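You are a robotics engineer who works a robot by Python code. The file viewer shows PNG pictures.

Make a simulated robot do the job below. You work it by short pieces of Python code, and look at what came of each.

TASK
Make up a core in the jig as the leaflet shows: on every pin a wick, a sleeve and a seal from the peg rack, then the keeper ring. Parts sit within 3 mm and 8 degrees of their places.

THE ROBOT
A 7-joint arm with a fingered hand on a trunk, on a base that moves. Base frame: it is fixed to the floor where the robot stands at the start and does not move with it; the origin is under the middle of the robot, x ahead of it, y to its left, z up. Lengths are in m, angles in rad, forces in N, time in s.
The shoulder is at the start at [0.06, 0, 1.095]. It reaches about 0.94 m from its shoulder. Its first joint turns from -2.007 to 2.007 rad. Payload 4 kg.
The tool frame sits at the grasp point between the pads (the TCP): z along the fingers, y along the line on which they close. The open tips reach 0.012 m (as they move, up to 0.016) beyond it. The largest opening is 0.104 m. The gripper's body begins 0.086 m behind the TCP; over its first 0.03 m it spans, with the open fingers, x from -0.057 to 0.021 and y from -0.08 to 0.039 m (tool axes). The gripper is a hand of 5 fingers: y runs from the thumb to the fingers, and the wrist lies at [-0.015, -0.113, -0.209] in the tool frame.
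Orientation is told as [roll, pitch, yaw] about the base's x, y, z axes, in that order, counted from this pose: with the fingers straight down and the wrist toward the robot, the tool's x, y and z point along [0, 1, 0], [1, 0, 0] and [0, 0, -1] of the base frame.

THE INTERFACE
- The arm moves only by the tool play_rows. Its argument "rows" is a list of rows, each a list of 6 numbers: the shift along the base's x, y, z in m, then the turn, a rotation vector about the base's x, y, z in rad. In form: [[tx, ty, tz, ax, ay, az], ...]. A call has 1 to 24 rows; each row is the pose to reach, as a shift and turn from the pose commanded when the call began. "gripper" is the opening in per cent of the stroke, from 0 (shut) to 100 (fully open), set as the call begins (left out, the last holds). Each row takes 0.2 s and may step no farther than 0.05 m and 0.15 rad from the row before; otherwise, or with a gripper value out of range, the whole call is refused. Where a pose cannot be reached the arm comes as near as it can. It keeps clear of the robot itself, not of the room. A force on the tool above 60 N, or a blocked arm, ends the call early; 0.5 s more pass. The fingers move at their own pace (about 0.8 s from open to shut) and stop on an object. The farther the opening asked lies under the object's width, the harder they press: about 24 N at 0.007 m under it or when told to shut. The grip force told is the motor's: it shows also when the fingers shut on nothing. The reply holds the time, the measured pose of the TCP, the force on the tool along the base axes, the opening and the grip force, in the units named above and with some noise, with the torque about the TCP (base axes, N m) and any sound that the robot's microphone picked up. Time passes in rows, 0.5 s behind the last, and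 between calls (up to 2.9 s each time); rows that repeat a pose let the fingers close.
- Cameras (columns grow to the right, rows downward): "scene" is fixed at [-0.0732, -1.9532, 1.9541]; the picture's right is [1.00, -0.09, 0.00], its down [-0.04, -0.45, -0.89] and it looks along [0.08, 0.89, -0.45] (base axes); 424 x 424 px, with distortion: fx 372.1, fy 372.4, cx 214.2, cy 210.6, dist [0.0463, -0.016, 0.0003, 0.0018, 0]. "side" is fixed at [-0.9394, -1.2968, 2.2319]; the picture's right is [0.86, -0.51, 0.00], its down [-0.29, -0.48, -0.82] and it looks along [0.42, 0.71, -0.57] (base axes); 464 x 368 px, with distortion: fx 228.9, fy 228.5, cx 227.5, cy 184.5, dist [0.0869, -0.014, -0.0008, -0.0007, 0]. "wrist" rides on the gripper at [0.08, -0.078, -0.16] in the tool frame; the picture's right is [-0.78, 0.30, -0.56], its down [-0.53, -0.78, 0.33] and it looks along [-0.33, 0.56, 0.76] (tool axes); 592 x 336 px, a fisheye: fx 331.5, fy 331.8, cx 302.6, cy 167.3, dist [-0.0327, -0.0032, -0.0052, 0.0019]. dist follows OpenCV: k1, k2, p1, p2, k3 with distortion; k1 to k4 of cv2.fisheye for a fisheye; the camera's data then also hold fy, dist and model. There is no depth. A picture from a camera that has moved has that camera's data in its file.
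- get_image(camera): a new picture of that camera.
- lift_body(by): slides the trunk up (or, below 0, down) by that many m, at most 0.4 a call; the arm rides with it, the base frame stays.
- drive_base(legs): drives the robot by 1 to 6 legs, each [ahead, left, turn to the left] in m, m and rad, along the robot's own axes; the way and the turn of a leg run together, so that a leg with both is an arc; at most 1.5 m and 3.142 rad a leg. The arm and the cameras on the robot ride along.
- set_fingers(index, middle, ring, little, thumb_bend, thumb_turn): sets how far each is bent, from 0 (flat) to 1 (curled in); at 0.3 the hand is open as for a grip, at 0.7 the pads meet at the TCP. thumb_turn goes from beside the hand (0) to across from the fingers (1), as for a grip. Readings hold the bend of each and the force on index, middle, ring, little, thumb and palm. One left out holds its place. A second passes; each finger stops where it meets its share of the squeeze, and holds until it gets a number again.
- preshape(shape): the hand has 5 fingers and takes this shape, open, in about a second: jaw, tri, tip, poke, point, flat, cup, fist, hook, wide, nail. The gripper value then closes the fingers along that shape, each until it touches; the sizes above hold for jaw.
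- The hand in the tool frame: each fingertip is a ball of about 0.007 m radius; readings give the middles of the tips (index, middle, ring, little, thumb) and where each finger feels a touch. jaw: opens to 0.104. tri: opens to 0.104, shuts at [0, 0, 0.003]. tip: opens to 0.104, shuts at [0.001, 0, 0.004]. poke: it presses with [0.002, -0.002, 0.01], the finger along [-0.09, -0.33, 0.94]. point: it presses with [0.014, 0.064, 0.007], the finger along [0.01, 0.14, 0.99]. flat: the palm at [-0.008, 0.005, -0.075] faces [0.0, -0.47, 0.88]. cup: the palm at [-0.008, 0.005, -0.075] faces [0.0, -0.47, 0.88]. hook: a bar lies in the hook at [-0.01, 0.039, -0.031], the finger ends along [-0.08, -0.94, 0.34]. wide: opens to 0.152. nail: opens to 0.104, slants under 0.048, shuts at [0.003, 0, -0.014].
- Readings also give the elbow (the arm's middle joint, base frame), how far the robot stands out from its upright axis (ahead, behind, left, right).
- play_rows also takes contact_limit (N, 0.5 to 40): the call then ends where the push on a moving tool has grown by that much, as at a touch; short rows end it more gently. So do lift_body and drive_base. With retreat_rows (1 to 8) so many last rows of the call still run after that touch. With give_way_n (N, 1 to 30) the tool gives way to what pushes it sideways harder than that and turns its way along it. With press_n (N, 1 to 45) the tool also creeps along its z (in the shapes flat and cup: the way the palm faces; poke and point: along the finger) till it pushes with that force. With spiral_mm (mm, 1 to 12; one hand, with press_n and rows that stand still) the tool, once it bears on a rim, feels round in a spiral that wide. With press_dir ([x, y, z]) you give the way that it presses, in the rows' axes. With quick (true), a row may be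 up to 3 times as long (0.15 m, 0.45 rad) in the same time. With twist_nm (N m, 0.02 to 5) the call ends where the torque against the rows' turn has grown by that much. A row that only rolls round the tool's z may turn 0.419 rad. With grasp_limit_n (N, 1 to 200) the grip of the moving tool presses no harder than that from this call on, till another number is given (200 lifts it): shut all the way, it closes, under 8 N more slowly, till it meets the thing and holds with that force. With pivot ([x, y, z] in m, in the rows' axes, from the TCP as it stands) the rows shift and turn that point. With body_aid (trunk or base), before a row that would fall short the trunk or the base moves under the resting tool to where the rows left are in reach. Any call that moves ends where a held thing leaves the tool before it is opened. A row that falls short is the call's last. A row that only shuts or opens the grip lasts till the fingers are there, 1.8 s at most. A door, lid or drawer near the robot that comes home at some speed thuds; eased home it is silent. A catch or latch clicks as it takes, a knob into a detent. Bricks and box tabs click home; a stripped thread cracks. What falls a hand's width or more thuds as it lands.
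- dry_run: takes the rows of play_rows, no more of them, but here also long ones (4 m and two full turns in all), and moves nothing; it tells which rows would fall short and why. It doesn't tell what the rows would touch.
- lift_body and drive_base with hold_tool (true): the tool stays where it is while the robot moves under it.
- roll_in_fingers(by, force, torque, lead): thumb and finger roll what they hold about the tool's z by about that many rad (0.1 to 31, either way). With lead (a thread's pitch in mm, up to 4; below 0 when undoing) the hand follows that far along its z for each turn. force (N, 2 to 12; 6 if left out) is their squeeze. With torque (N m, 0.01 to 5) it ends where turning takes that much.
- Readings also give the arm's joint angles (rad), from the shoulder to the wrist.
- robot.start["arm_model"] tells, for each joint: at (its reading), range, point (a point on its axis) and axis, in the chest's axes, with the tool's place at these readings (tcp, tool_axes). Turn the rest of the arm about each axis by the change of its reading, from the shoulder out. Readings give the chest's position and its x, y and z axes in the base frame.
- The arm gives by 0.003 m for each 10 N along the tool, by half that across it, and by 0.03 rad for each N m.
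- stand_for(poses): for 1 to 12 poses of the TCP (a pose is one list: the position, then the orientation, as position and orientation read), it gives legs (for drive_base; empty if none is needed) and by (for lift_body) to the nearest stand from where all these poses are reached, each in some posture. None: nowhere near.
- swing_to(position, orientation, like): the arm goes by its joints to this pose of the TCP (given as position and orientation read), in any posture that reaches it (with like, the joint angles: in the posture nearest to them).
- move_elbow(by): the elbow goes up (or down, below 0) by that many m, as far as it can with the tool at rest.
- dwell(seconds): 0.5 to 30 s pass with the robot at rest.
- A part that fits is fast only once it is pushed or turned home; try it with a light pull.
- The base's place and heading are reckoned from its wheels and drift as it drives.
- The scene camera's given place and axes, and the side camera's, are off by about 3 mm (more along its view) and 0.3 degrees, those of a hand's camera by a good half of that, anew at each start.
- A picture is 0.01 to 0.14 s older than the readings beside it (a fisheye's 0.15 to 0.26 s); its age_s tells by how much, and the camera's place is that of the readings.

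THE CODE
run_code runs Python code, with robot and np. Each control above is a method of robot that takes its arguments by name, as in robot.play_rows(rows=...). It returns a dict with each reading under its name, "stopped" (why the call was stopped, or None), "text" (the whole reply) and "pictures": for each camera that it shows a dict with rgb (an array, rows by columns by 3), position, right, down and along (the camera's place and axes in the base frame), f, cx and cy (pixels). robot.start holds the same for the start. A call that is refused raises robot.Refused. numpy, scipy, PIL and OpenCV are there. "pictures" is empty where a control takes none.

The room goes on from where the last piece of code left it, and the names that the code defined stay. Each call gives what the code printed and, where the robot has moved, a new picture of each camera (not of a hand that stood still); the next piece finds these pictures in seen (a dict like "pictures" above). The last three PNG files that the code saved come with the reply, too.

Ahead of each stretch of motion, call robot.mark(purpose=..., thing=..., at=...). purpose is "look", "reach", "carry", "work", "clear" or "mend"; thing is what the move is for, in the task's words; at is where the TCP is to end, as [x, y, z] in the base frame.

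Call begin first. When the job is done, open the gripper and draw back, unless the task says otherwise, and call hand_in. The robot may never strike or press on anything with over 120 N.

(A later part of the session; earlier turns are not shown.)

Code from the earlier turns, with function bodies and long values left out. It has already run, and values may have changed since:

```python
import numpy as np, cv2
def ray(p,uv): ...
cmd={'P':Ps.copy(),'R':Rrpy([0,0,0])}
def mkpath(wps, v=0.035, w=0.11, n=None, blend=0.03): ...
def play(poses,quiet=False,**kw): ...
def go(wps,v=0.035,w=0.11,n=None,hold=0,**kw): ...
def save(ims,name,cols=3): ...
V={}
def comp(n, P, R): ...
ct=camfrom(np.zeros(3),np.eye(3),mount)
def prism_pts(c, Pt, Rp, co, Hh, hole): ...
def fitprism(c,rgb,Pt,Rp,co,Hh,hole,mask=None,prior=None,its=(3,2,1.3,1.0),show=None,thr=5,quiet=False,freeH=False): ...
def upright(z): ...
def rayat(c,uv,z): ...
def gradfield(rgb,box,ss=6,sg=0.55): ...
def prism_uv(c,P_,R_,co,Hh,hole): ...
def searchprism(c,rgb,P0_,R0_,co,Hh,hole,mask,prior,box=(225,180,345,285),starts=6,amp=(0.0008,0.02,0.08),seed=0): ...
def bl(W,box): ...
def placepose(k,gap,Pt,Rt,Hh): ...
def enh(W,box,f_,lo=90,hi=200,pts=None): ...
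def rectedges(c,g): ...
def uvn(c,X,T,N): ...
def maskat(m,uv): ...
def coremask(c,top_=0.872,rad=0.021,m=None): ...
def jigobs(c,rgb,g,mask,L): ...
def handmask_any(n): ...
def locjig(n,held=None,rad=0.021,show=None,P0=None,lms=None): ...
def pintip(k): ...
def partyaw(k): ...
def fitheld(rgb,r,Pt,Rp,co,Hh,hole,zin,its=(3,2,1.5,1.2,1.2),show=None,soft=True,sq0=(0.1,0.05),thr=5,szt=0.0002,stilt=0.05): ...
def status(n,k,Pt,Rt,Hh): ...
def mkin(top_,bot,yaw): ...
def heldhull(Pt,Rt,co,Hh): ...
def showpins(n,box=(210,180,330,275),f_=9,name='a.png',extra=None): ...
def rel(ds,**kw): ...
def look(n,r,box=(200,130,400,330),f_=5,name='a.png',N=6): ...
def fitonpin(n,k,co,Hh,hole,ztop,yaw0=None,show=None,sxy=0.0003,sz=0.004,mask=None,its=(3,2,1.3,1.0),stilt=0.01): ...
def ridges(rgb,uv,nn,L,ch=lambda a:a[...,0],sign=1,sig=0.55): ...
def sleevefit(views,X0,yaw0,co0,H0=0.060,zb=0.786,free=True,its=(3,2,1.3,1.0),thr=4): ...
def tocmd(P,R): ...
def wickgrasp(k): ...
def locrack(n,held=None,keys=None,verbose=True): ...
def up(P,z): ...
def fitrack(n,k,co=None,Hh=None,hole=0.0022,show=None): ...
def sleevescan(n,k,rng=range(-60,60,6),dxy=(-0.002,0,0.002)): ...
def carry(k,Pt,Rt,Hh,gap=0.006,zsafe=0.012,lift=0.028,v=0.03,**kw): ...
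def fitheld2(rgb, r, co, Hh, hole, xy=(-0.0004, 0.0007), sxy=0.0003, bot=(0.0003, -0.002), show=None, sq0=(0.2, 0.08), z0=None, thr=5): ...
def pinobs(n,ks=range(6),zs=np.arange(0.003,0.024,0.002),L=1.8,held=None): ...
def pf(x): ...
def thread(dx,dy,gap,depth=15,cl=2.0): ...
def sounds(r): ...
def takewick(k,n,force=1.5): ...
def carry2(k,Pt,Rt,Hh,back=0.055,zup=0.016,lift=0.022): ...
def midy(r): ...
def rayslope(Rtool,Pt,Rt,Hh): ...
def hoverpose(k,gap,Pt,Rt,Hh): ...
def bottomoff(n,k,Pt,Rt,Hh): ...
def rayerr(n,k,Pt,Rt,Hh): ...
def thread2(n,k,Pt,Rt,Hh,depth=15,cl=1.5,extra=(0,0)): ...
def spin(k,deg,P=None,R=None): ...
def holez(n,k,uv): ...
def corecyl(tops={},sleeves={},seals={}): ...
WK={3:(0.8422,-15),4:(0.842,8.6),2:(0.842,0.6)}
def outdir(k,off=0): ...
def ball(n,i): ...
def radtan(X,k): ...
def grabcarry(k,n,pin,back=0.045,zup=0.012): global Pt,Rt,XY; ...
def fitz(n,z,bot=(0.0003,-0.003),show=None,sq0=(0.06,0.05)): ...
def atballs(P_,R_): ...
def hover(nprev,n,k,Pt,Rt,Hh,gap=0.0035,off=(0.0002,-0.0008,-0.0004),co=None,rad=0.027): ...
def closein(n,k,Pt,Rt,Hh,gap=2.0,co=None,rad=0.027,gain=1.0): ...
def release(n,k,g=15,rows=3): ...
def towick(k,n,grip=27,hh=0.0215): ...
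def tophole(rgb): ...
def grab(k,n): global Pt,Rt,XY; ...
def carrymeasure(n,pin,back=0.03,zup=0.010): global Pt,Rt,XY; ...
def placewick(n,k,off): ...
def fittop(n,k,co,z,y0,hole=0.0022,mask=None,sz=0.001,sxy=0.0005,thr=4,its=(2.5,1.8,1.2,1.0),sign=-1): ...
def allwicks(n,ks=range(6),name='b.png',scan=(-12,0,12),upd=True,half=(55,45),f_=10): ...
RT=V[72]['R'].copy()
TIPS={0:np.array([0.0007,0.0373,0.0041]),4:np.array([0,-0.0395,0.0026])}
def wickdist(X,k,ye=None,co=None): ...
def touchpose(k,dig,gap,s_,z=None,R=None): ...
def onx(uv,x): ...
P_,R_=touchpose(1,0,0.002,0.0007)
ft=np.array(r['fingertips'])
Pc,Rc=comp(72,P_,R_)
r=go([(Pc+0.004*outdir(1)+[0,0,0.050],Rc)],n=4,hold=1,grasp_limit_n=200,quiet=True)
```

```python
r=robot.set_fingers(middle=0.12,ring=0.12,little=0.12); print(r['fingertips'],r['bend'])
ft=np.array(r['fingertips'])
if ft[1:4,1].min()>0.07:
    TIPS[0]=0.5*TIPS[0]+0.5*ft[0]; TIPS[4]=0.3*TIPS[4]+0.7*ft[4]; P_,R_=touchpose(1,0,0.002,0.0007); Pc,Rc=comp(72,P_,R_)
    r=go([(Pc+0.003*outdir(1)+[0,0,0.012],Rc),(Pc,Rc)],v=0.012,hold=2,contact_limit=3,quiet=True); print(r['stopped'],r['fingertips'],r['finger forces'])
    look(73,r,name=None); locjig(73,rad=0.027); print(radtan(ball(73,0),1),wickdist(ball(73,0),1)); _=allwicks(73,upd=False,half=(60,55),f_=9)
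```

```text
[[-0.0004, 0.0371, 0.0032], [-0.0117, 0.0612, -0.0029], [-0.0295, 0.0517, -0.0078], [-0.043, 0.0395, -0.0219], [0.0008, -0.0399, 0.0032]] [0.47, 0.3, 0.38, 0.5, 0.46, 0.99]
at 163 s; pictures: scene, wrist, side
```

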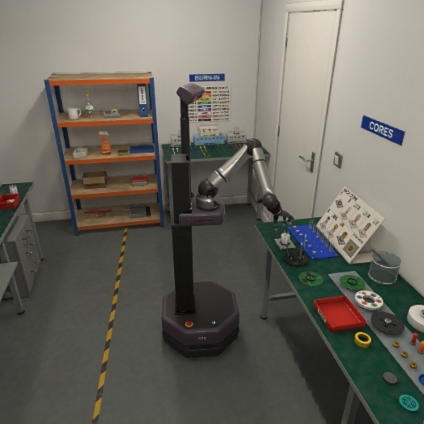

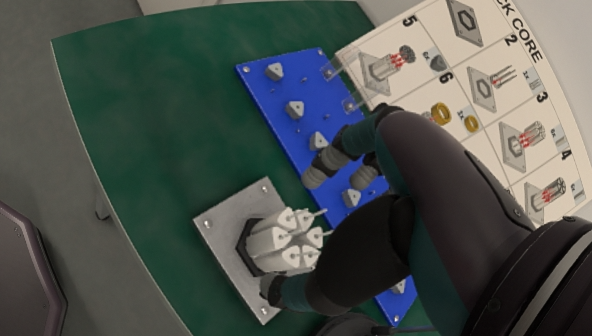

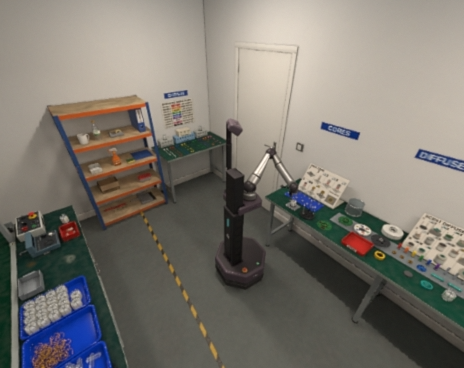

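```python
TIPS[0]=np.array([0,0.0372,0.0039]); TIPS[4]=np.array([0.0003,-0.0394,0.0029]); P_,R_=touchpose(1,0,0.002,0.0007); Pc,Rc=comp(72,P_,R_)
r=go([(Pc+0.003*outdir(1)+[0,0,0.012],Rc),(Pc,Rc)],v=0.008,hold=2,contact_limit=3,quiet=True); print(r['stopped'],r['fingertips'],r['finger forces'])
look(73,r,name=None); locjig(73,rad=0.027); print(radtan(ball(73,0),1),wickdist(ball(73,0),1)); _=allwicks(73,upd=False,half=(60,55),f_=9)
```

```text
None [[-0.0004, 0.0371, 0.0032], [-0.0116, 0.0892, -0.0044], [-0.0316, 0.0841, -0.012], [-0.0496, 0.0688, -0.0279], [0.0008, -0.0399, 0.0032]] [0.0, 0.1, 0.1, 0.0, 0.0, 0.0]
locjig 73 n [ 2 21 11  0  0  0  2  6  0  0] lm 4 med 0.11 d [-0.7 -0.6 -0.2 -0.1  0.5 -0.1] est-cmd [-0.6 -0.2 -0.7] [ 3.  3. 15.]
[ 14.9   0.9 840.4] 0.0010727279254926928
wick 0 yaw 14.2 +- 1.3 d [-0.   0.1 -0.3] n 20 med 0.08
wick 1 yaw 11.8 +- 0.7 d [-0.1 -0.4  0.1] n 59 med 0.13
wick 2 yaw 3.3 +- 0.7 d [-0.2 -0.2  0.3] n 49 med 0.10
3 hidden
4 hidden
5 hidden
at 166 s; pictures: scene, wrist, side, b.png
```

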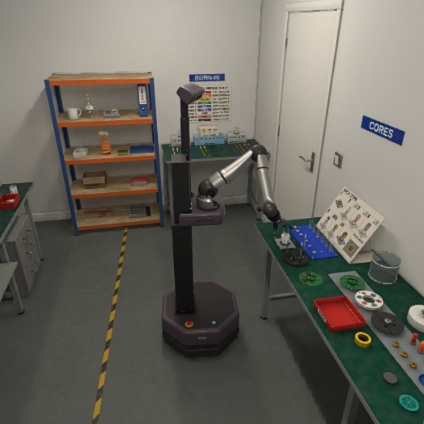

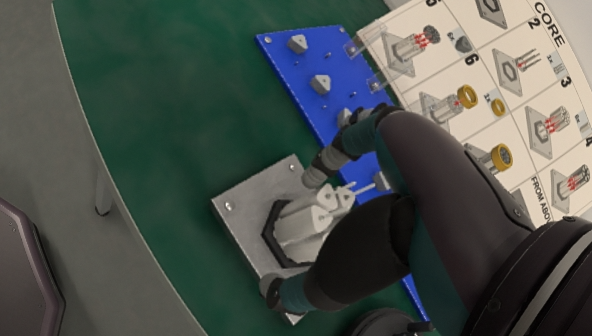

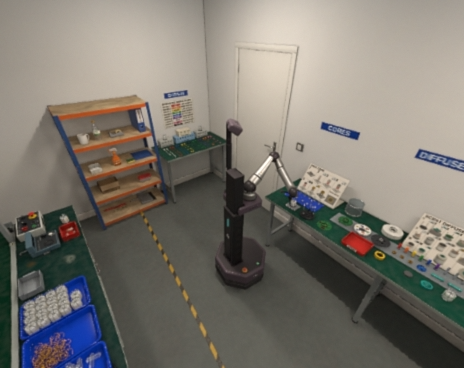

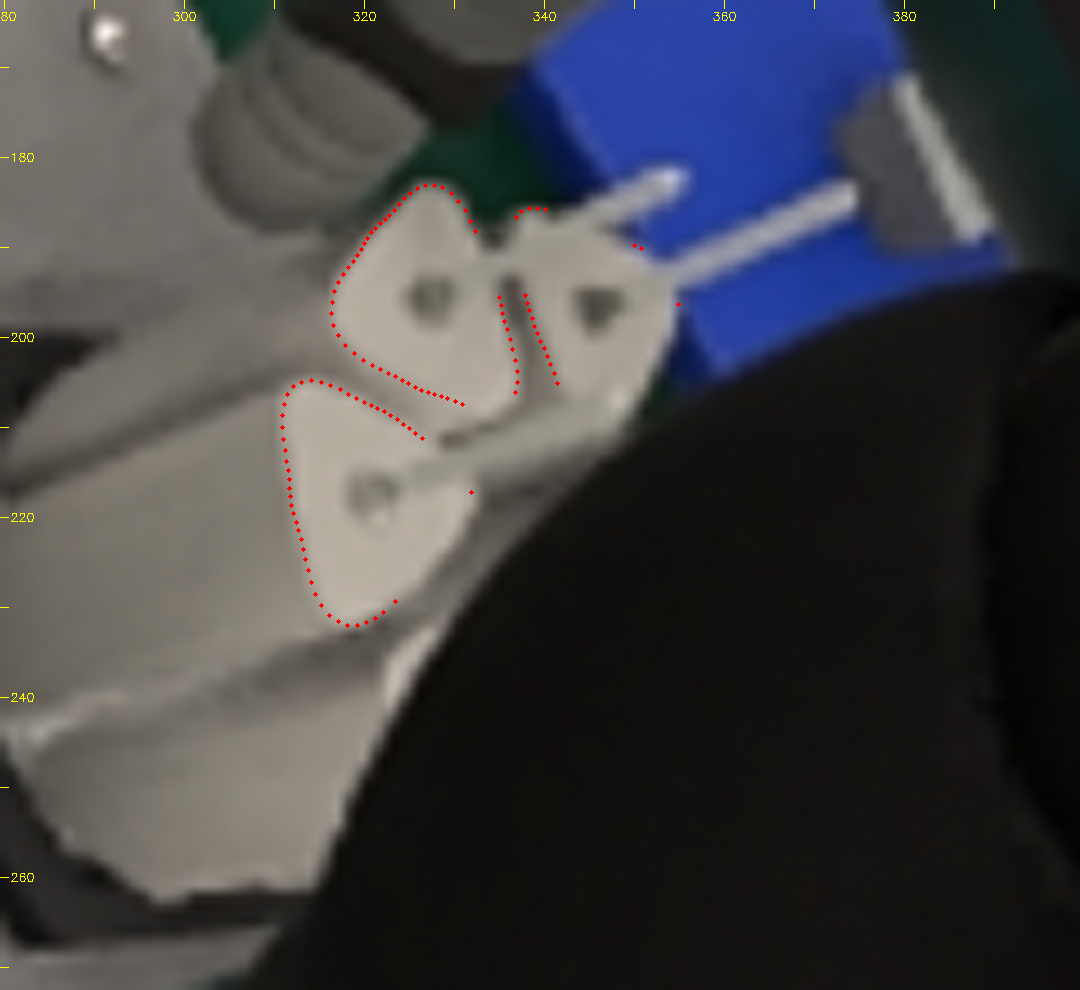

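```python
nv=73
def peek(k,dig,r,show=True,ks=None):
    global nv
    nv+=1; look(nv,r,name=None,N=5); 
    import io,contextlib
    with contextlib.redirect_stdout(io.StringIO()): locjig(nv,rad=0.027)
    o=allwicks(nv,ks or [k],name='b.png' if show else None,half=(60,55),f_=9,scan=(-8,0,8))
    X=ball(nv,dig); print(nv,'ball',radtan(X,k),'gap %.2f'%(wickdist(X,k)*1e3),'forces',r['finger forces'],r['stopped'],sounds(r)); return o
def stroke(k,dig,dr,ds,show=True):
    o_,t_=outdir(k),outdir(k,90); a_=dr*o_; b_=a_+ds*t_
    rows=([a_*0.6,a_] if abs(dr)>0.8 else [])+[a_+0.5*ds*t_,b_,b_,b_]
    r=rel(rows,quiet=True); peek(k,dig,r,show); return r
robot.mark(purpose='work',thing='wick',at=[float(x) for x in cmd['P']-0.002*outdir(1)])
r=stroke(1,0,-2.3,-1.3)
```

```text
wick 1 yaw -2.0 +- 0.7 d [-0.  -0.3  0.1] n 59 med 0.16
74 ball [ 13.   -0.3 840.9] gap -0.84 forces [0.3, 0.0, 0.0, 0.0, 0.1, 0.0] None []
at 168 s; pictures: scene, wrist, side, b.png
```

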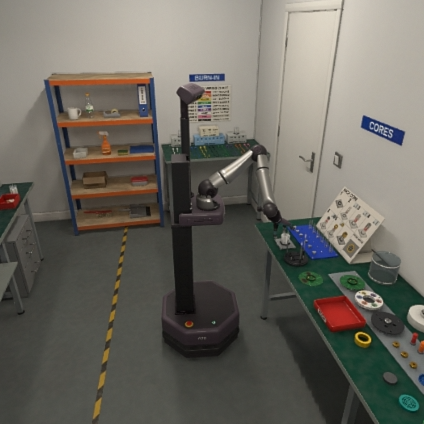

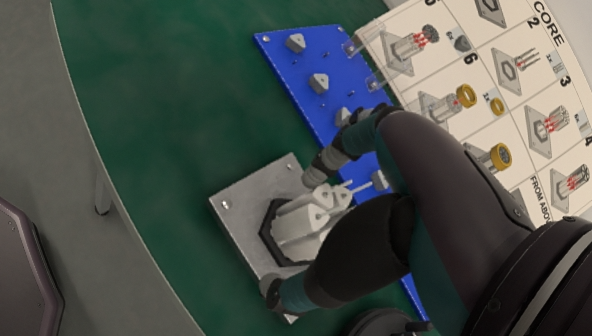

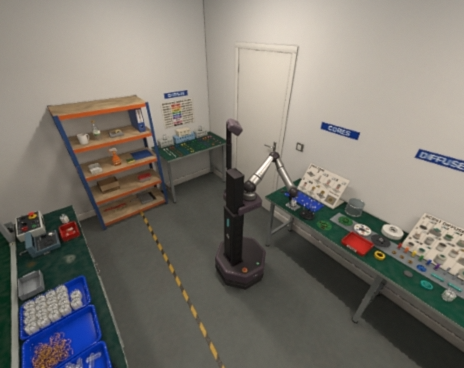

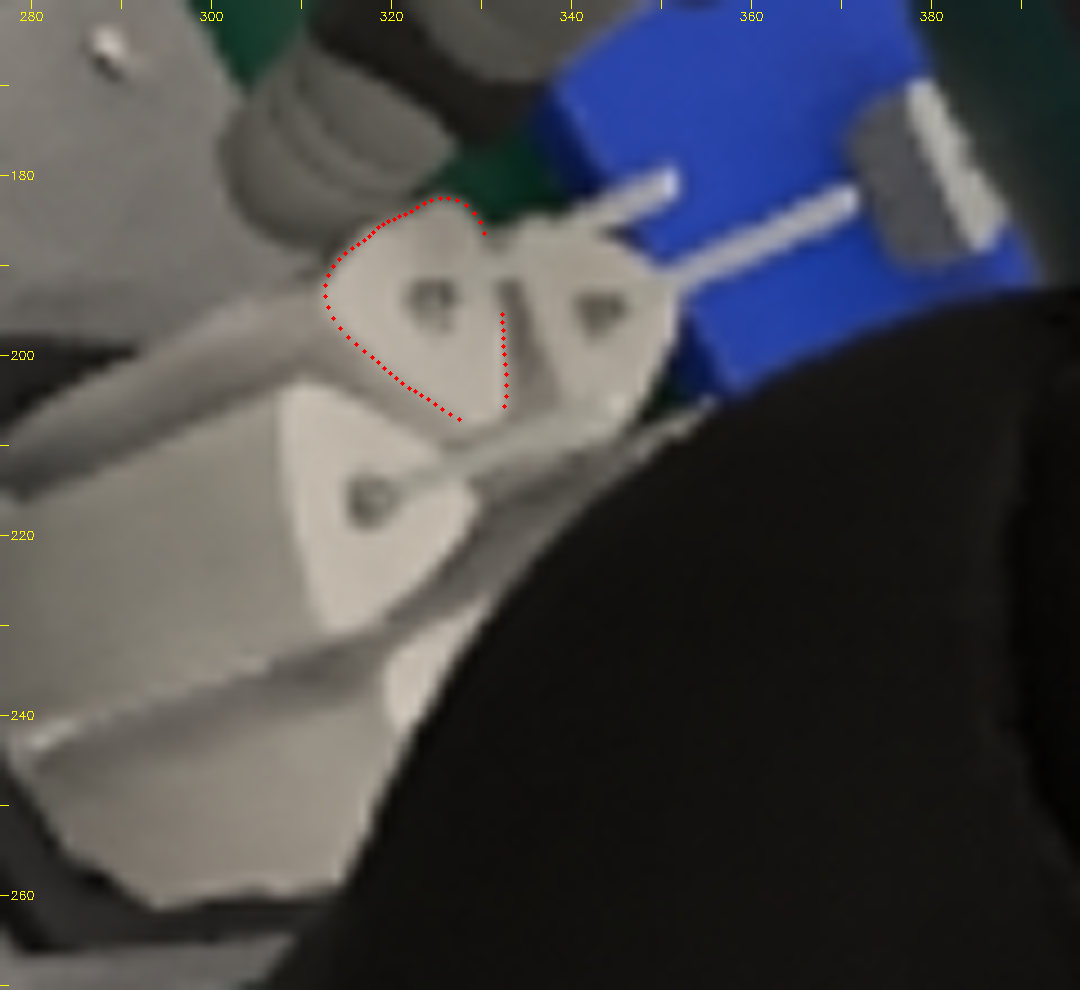

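```python
def around(k0,k1,dig0,dig1,err,gap=0.0013):
    P_,R_=touchpose(k1,dig1,gap,np.radians(err)*0.0035); Pc,Rc=comp(nv,P_,R_); o0=outdir(k0); o1=outdir(k1); wps=[(cmd['P']+0.004*o0,Rc)]
    if dig0==dig1:
        om=(o0+o1)/np.linalg.norm(o0+o1); wps.append(((cmd['P']+Pc)/2+0.010*om,Rc))
    wps+=[(Pc+0.003*o1,Rc),(Pc,Rc)]
    ps=mkpath(wps,v=0.002); off=V[nv]['P']-V[nv]['cmd'][0]; dmin=min(wickdist(P+off+RT@TIPS[d_],k_) for P,R in ps[3:-3] for d_ in(0,4) for k_ in range(6)); print('least gap on the way %.1f'%(dmin*1e3))
    assert dmin>0.001
    robot.mark(purpose='reach',thing='wick',at=[float(x) for x in Pc])
    ps=[(cmd['P']+0.0015*o0,Rc)]+mkpath(wps,v=0.008)[1:]; ps+=[ps[-1]]*2
    r=play(ps,quiet=True); peek(k1,dig1,r,ks=[k0,k1]); return r
def roll(k,dig,pen=1.0,gain=0.105,target=0):
    robot.mark(purpose='work',thing='wick',at=[float(x) for x in cmd['P']])
    g=wickdist(ball(nv,dig),k)*1e3; return stroke(k,dig,-(g+pen) if g>-0.3 else 0,-(WK[k][1]-target)*gain)
r=around(1,0,0,0,16)
r=roll(0,0,pen=1.2)
```

```text
least gap on the way 3.5
wick 1 yaw -1.4 +- 0.6 d [-0.  -0.1 -0. ] n 60 med 0.14
wick 0 yaw 15.6 +- 0.8 d [-0.1 -0.3 -0.1] n 41 med 0.11
75 ball [ 15.3   0.3 840.3] gap 1.26 forces [0.1, 0.1, 0.0, 0.0, 0.0, 0.0] None []
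wick 0 yaw 2.3 +- 0.8 d [-0.1 -0.4 -0.2] n 45 med 0.11
76 ball [ 12.2  -1.2 840.2] gap -1.62 forces [0.2, 0.0, 0.1, 0.0, 0.0, 0.1] None []
at 171 s; pictures: scene, wrist, side, b.png
```

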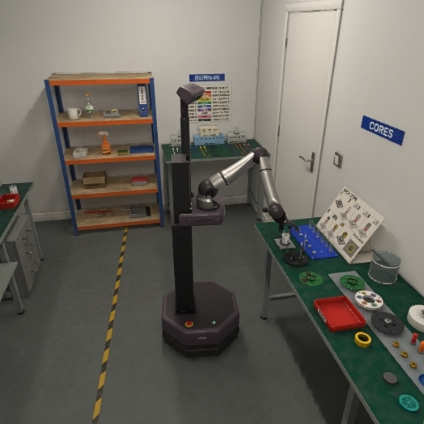

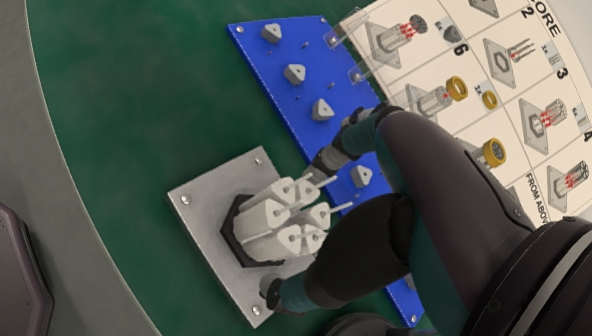

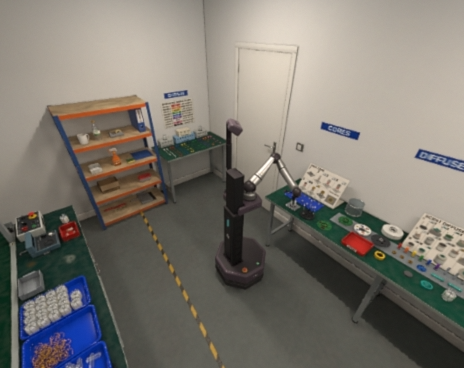

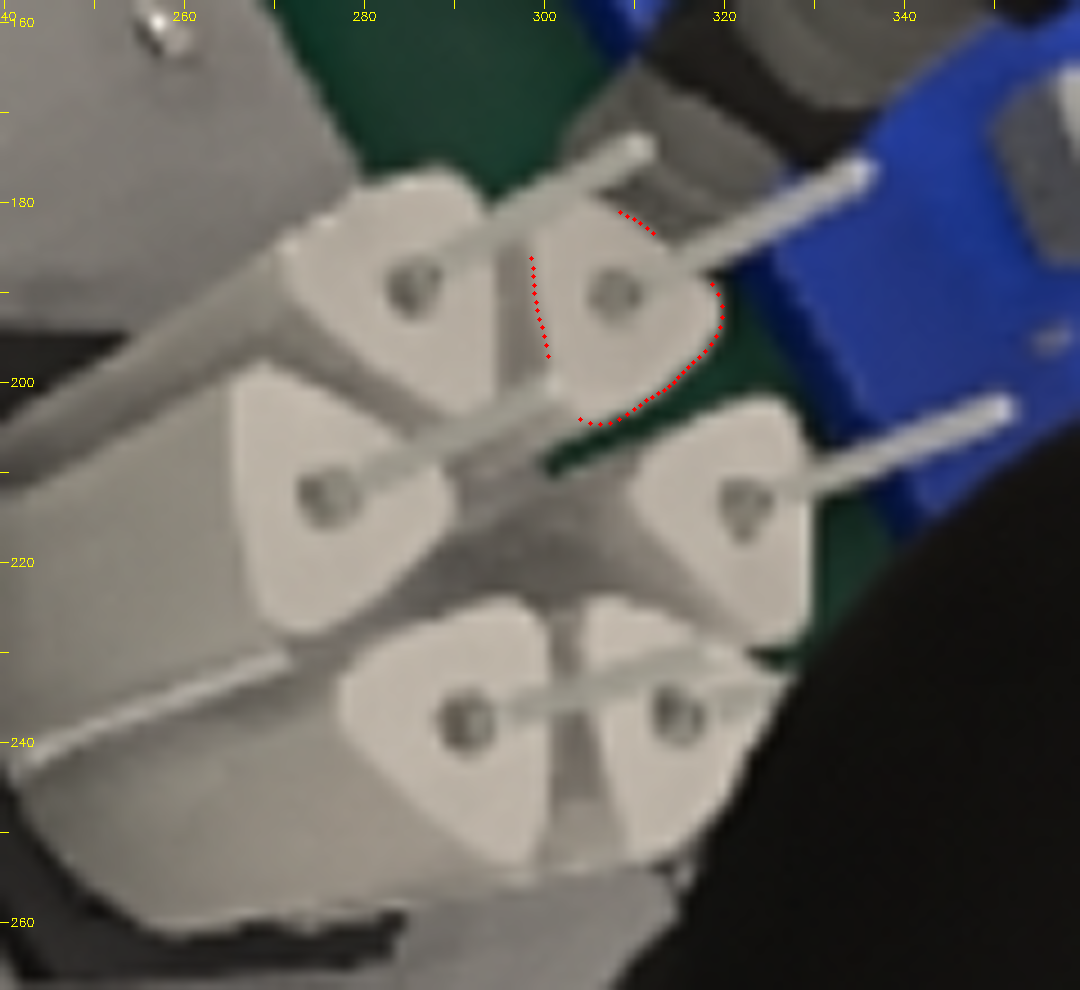

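```python
r=around(0,5,0,0,-7.5)
r=roll(5,0,pen=1.1,gain=0.115)
```

```text
least gap on the way 2.1
wick 0 yaw 0.5 +- 0.7 d [ 0.   0.  -0.4] n 50 med 0.12
wick 5 yaw -8.9 +- 0.7 d [-0.1  0.4 -0.4] n 49 med 0.14
77 ball [ 16.2  -0.4 840.3] gap 2.35 forces [0.1, 0.0, 0.0, 0.1, 0.0, 0.1] None []
wick 5 yaw -2.6 +- 0.7 d [-0.1  0.3 -0.1] n 48 med 0.11
78 ball [ 12.    0.1 840.6] gap -1.83 forces [0.4, 0.0, 0.1, 0.0, 0.0, 0.1] None []
at 174 s; pictures: scene, wrist, side, b.png
```

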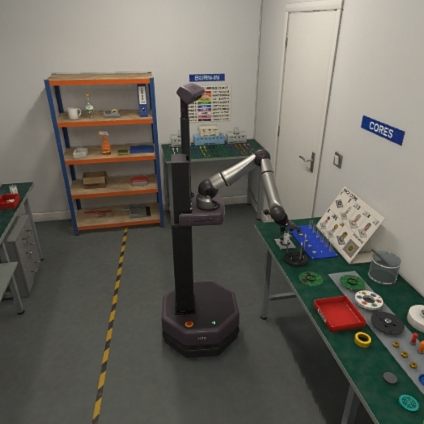

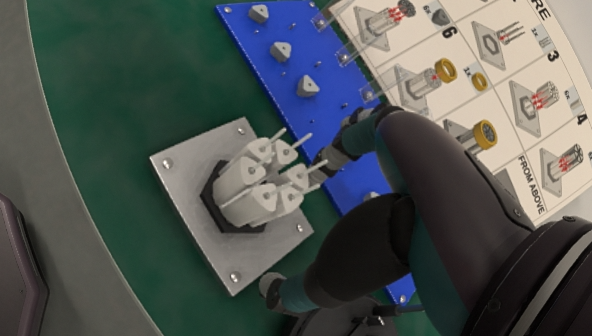

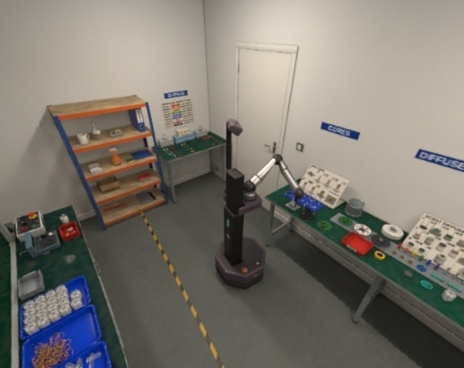

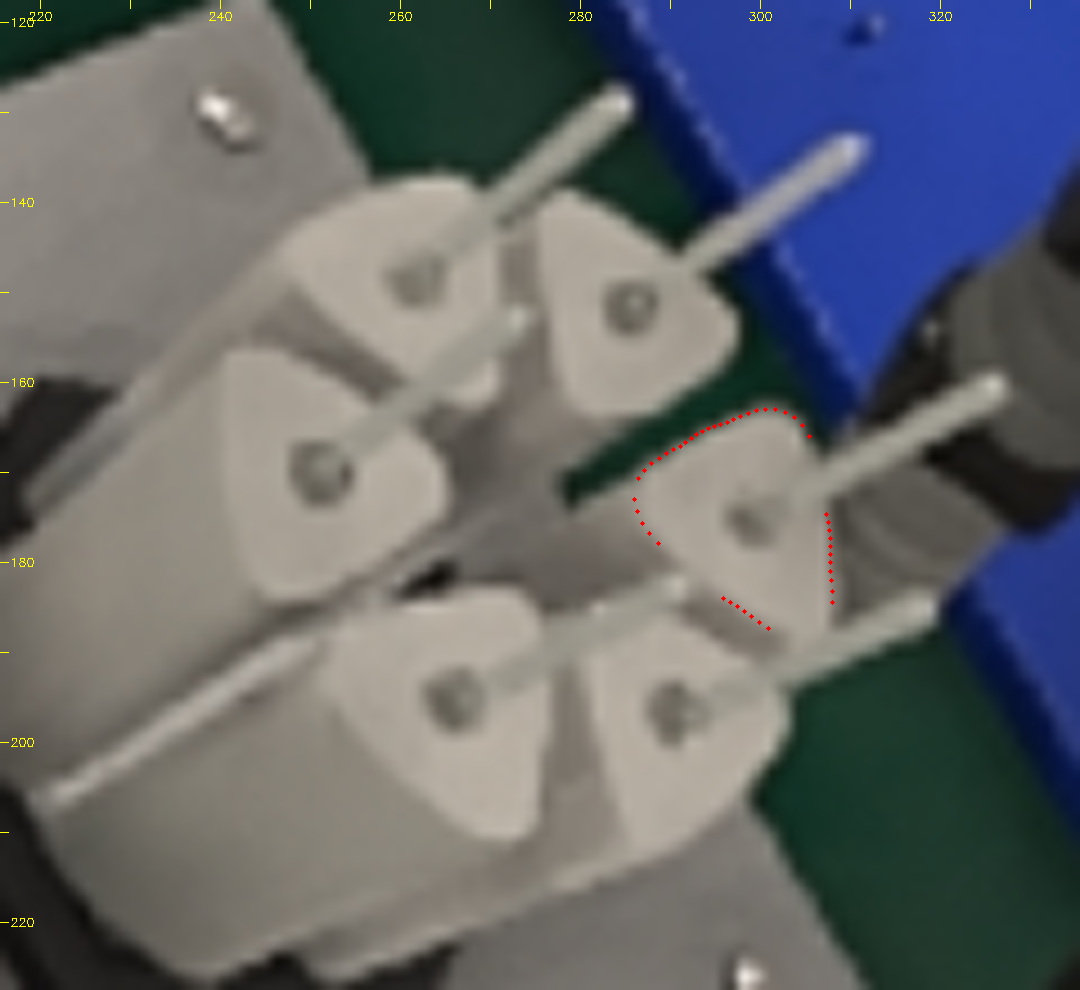

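```python
WK[4]=(0.8423,8.3)
r=around(5,4,0,4,8)
r=roll(4,4,pen=1.0,gain=0.115)
```

```text
least gap on the way 3.6
wick 5 yaw 1.2 +- 0.5 d [-0.1  0.1  0. ] n 65 med 0.16
wick 4 yaw 7.2 +- 0.9 d [-0.3  0.   0.1] n 38 med 0.20
79 ball [ 16.3  -0.2 840.1] gap 2.37 forces [0.0, 0.0, 0.0, 0.0, 0.0, 0.0] None []
wick 4 yaw 8.7 +- 1.0 d [-0.3 -0.4  0. ] n 27 med 0.15
80 ball [ 11.9   2.  839.7] gap -1.78 forces [0.1, 0.0, 0.0, 0.0, 1.3, 0.1] None []
at 178 s; pictures: scene, wrist, side, b.png
```

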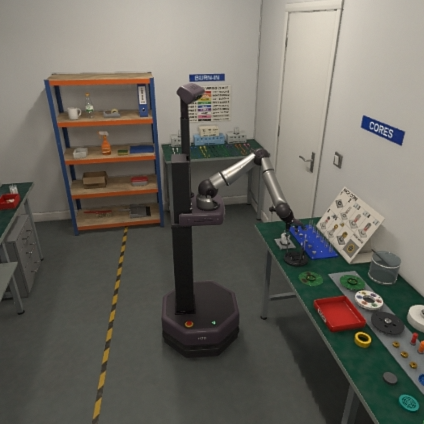

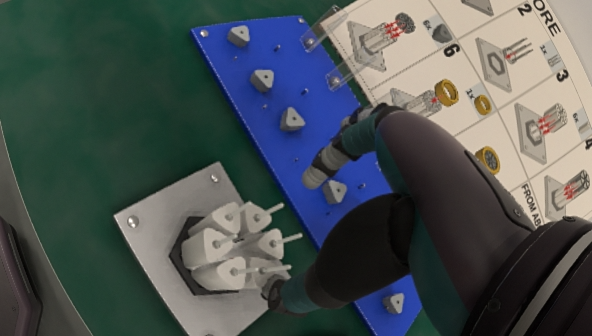

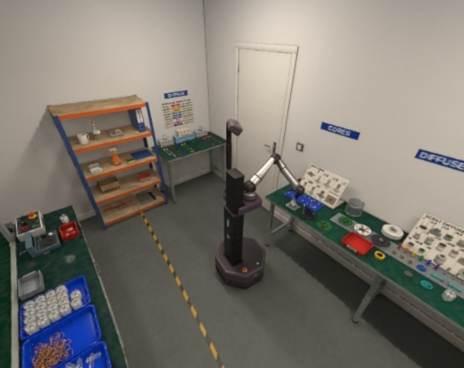

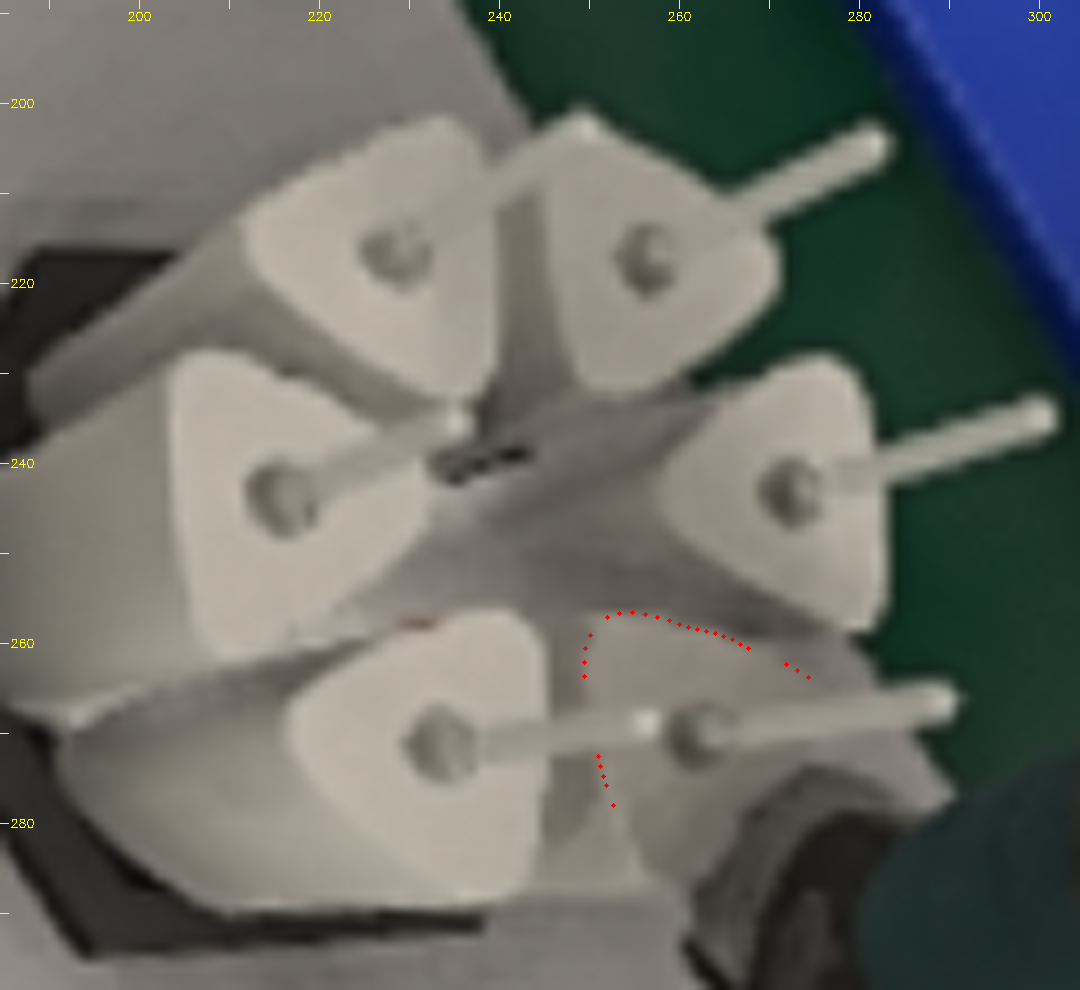

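```python
print(V[79]['r']['fingertips'][4],V[80]['r']['fingertips'][4],(V[79]['P']-V[79]['cmd'][0])*1e3,(V[80]['P']-V[80]['cmd'][0])*1e3)
r=stroke(4,4,0.0,-1.3)
```

```text
[0.0008, -0.0399, 0.0032] [-0.0007, -0.0382, 0.0034] [-0.8755 -1.6997 -0.4227] [-0.2954 -0.1907 -0.6912]
wick 4 yaw 8.0 +- 1.2 d [-0.1 -0.4  0. ] n 24 med 0.12
81 ball [ 12.3   0.5 839.1] gap -1.56 forces [0.0, 0.1, 0.0, 0.0, 0.8, 0.0] None []
at 178 s; pictures: scene, wrist, side, b.png
```

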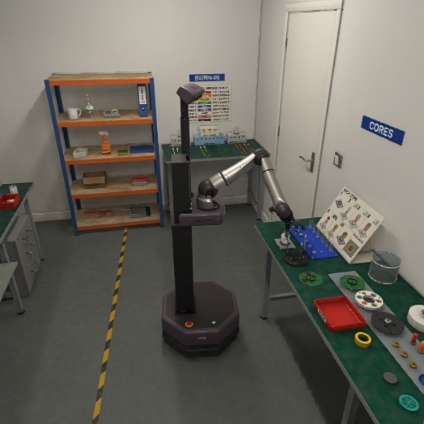

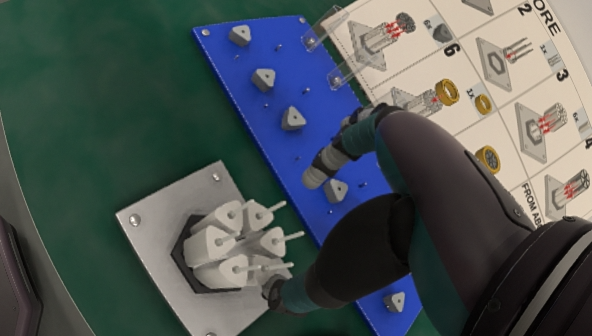

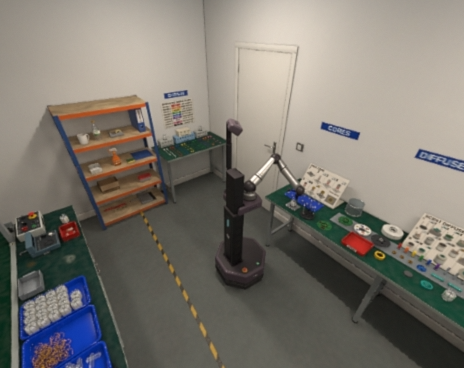

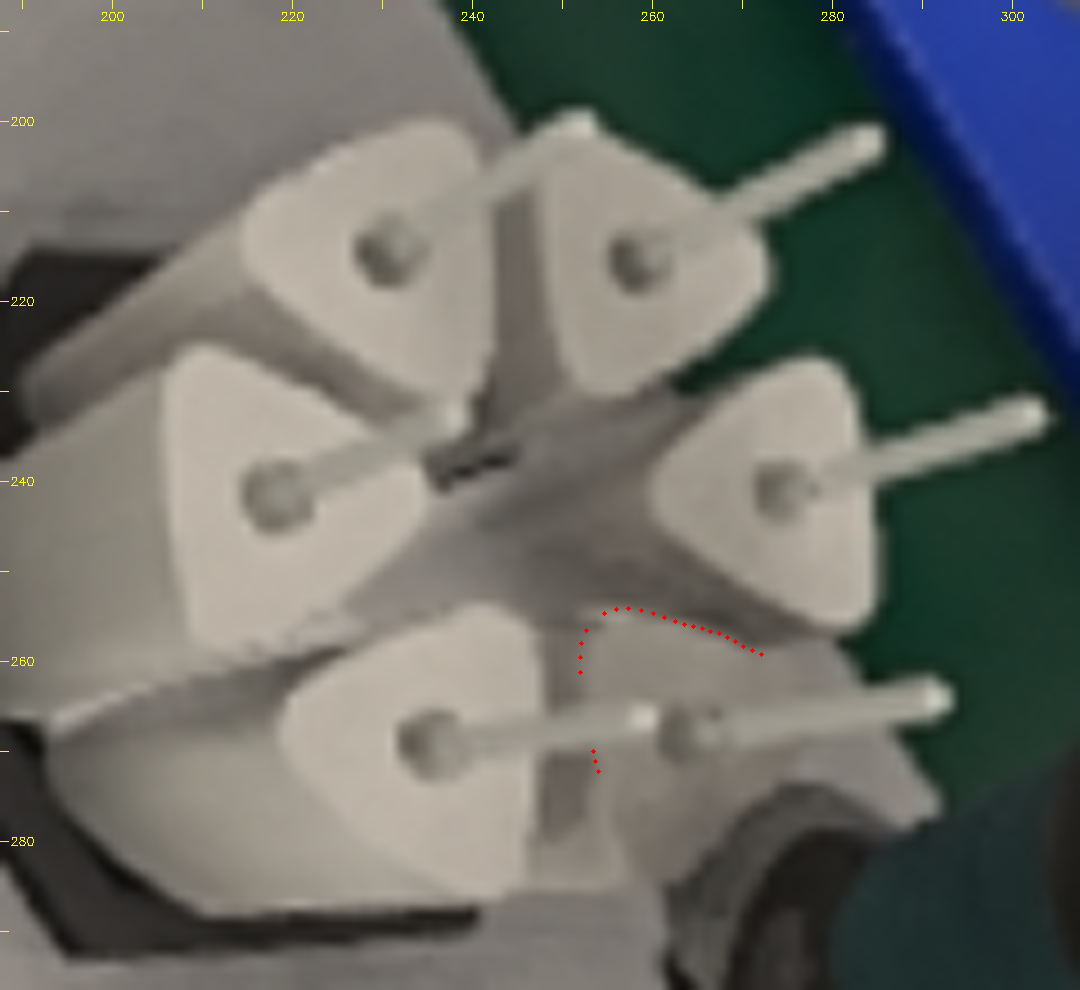

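```python
for n_ in(80,81):
    t_=V[n_]['r'].get('touch'); print(t_,V[n_]['r']['fingertips'][4],V[n_]['r']['ft_force'],V[n_]['r'].get('mean force'))
    if t_ and t_[4]: print(radtan(V[n_]['P']+V[n_]['R']@np.array(t_[4]),4))
save([enh(V[n_]['W'],(235,240,300,300),9,70,190) for n_ in(79,80,81)],'a.png')
```

```text
[None, None, None, None, [0.0051, -0.0367, 0.0019]] [-0.0007, -0.0382, 0.0034] [0.3, -1.4, 0.9] [1.01, -0.11, 0.94]
[  6.2   0.3 841.1]
[None, None, None, None, [0.0053, -0.0365, 0.0022]] [-0.0007, -0.0382, 0.0034] [0.9, -1.3, -0.6] [0.49, -0.5, 0.31]
[  6.3  -1.2 840.3]
at 178 s; pictures: a.png
```

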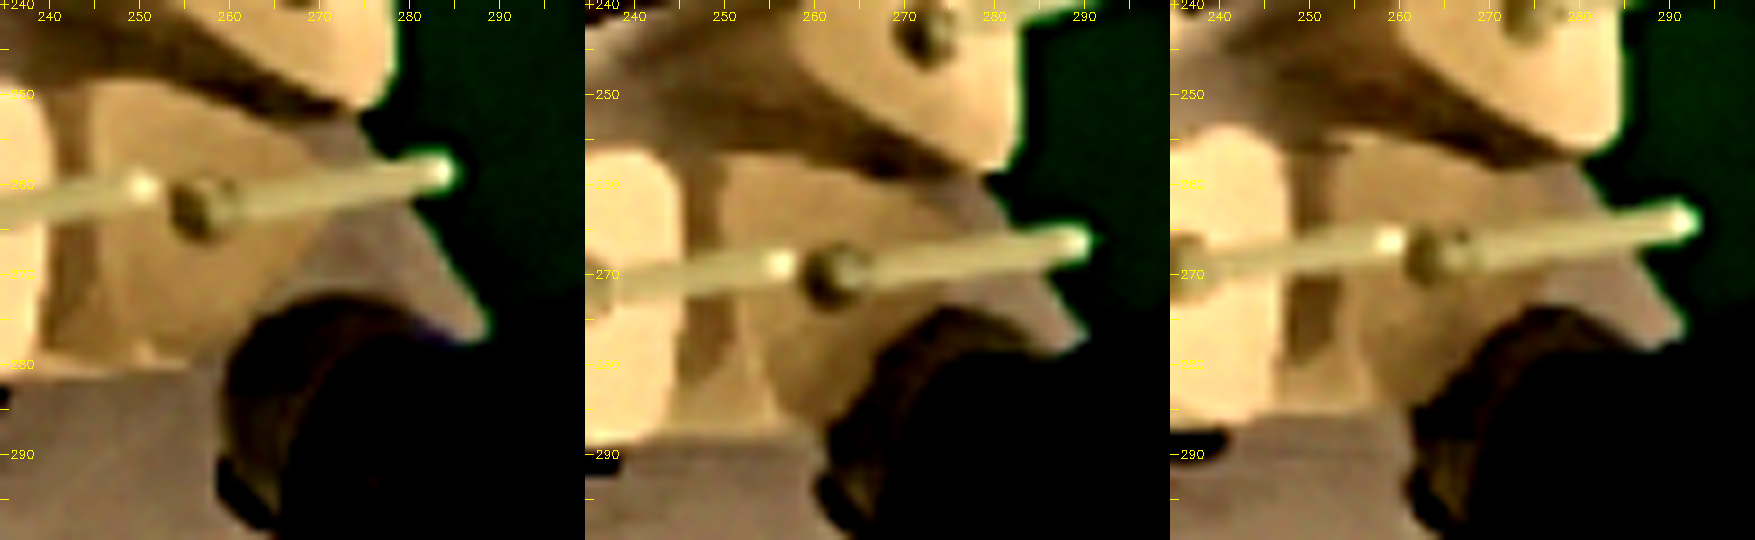

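```python
fittop.__defaults__=(0.0022,None,0.001,0.0005,2.0,(2.5,1.8,1.2,1.0),-1)
for n_ in (79,80,81): _=allwicks(n_,[4],name=None,upd=False,scan=(-5,0,5))
r=stroke(4,4,0.0,-1.2)
save([enh(V[n_]['W'],(235,240,300,300),9,70,190) for n_ in(80,81,nv)],'a.png')
```

```text
wick 4 yaw 6.4 +- 0.9 d [-0.3 -0.   0.1] n 37 med 0.19
wick 4 yaw 8.3 +- 0.9 d [-0.3 -0.4  0. ] n 29 med 0.18
wick 4 yaw 6.9 +- 1.1 d [-0.1 -0.4  0.1] n 24 med 0.11
wick 4 yaw 0.4 +- 1.4 d [-0.2  0.1 -0.4] n 23 med 0.12
82 ball [ 12.1  -0.9 839. ] gap -1.75 forces [0.1, 0.0, 0.0, 0.0, 1.0, 0.0] None []
at 179 s; pictures: scene, wrist, side, b.png, a.png
```

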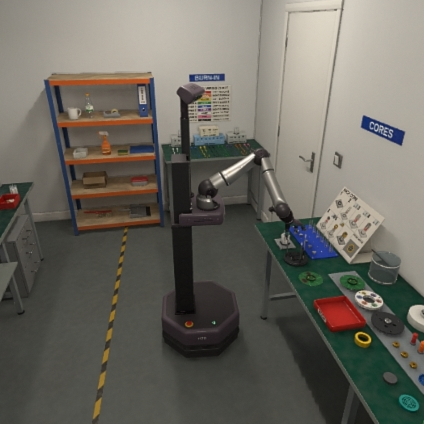

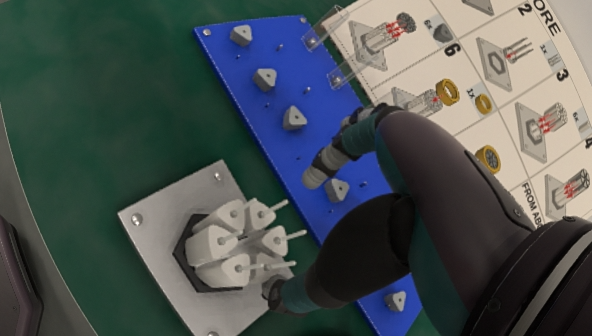

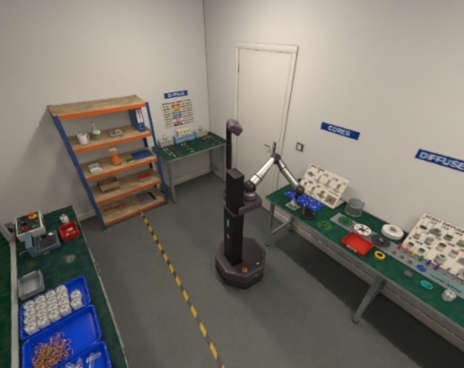

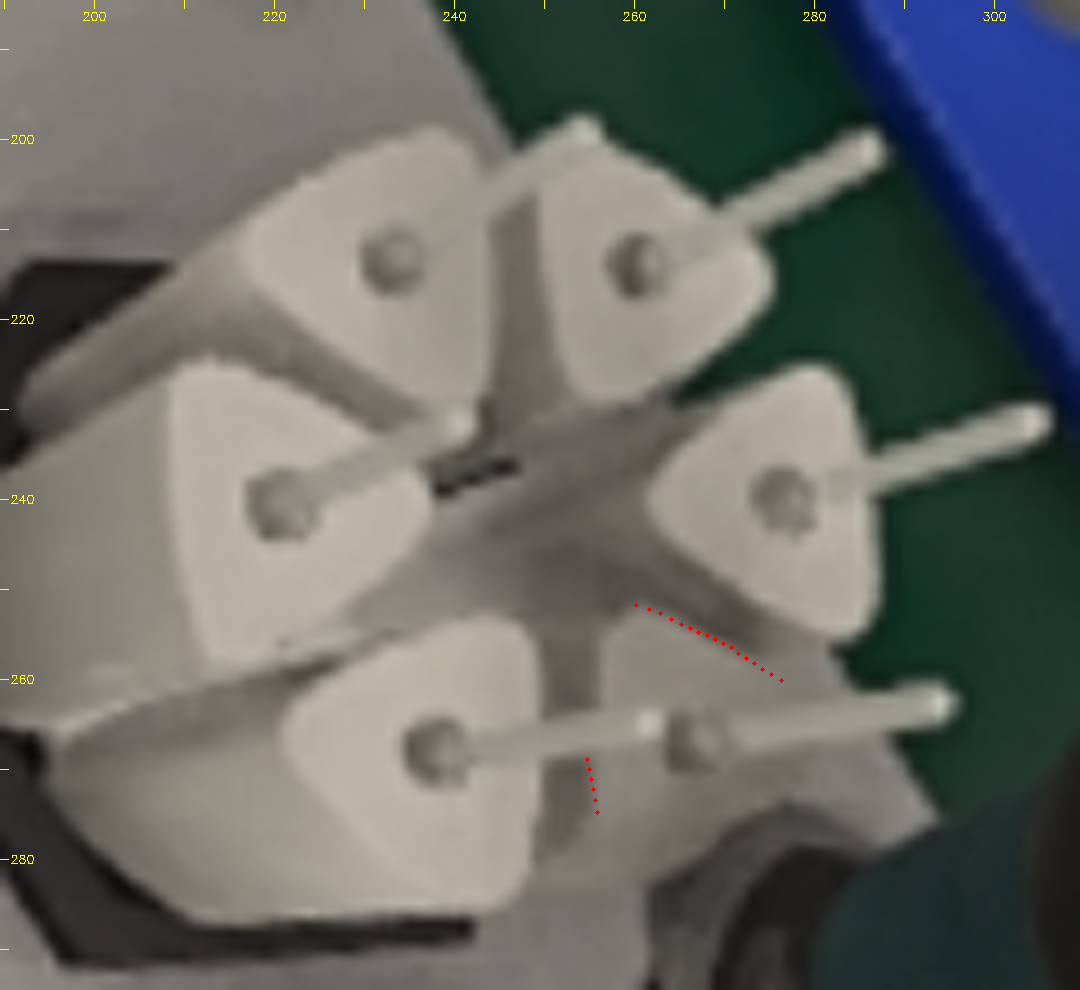

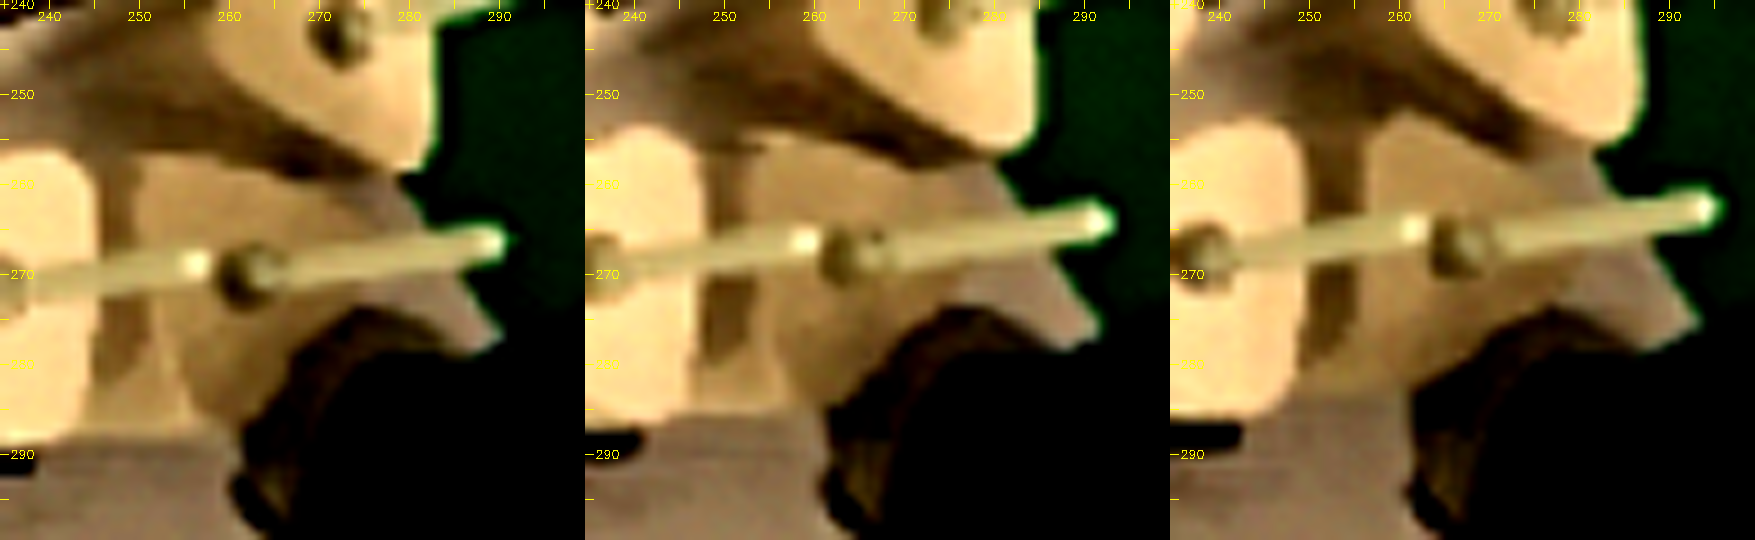

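```python
WK[4]=(0.8423,0); WK[3]=(0.8423,-11.5); TIPS[4]=np.array([0,-0.039,0.0032])
r=around(4,3,4,4,-11.5)
_=allwicks(nv,upd=False,half=(60,55),f_=9,scan=(-6,0,6))
```

```text
least gap on the way 2.0
wick 4 yaw -23.8 +- 1.3 d [0.1 0.1 0.1] n 17 med 0.12
wick 3 yaw -9.5 +- 0.6 d [0.1 0.1 0.2] n 48 med 0.14
83 ball [ 16.2  -1.7 840.7] gap 2.46 forces [0.0, 0.1, 0.1, 0.0, 0.0, 0.0] None []
wick 0 yaw 1.3 +- 0.8 d [-0.2 -0.2  0. ] n 43 med 0.15
wick 1 yaw -3.1 +- 0.5 d [-0.1 -0.3 -0.1] n 63 med 0.12
wick 2 yaw 2.8 +- 0.6 d [-0.  -0.2  0.3] n 64 med 0.11
wick 3 yaw -9.4 +- 0.6 d [0.1 0.1 0.2] n 48 med 0.14
wick 4 yaw -23.8 +- 1.3 d [0.1 0.1 0.1] n 17 med 0.12
wick 5 yaw 2.2 +- 0.8 d [-0.1 -0.  -0.1] n 43 med 0.16
at 181 s; pictures: scene, wrist, side, b.png
```

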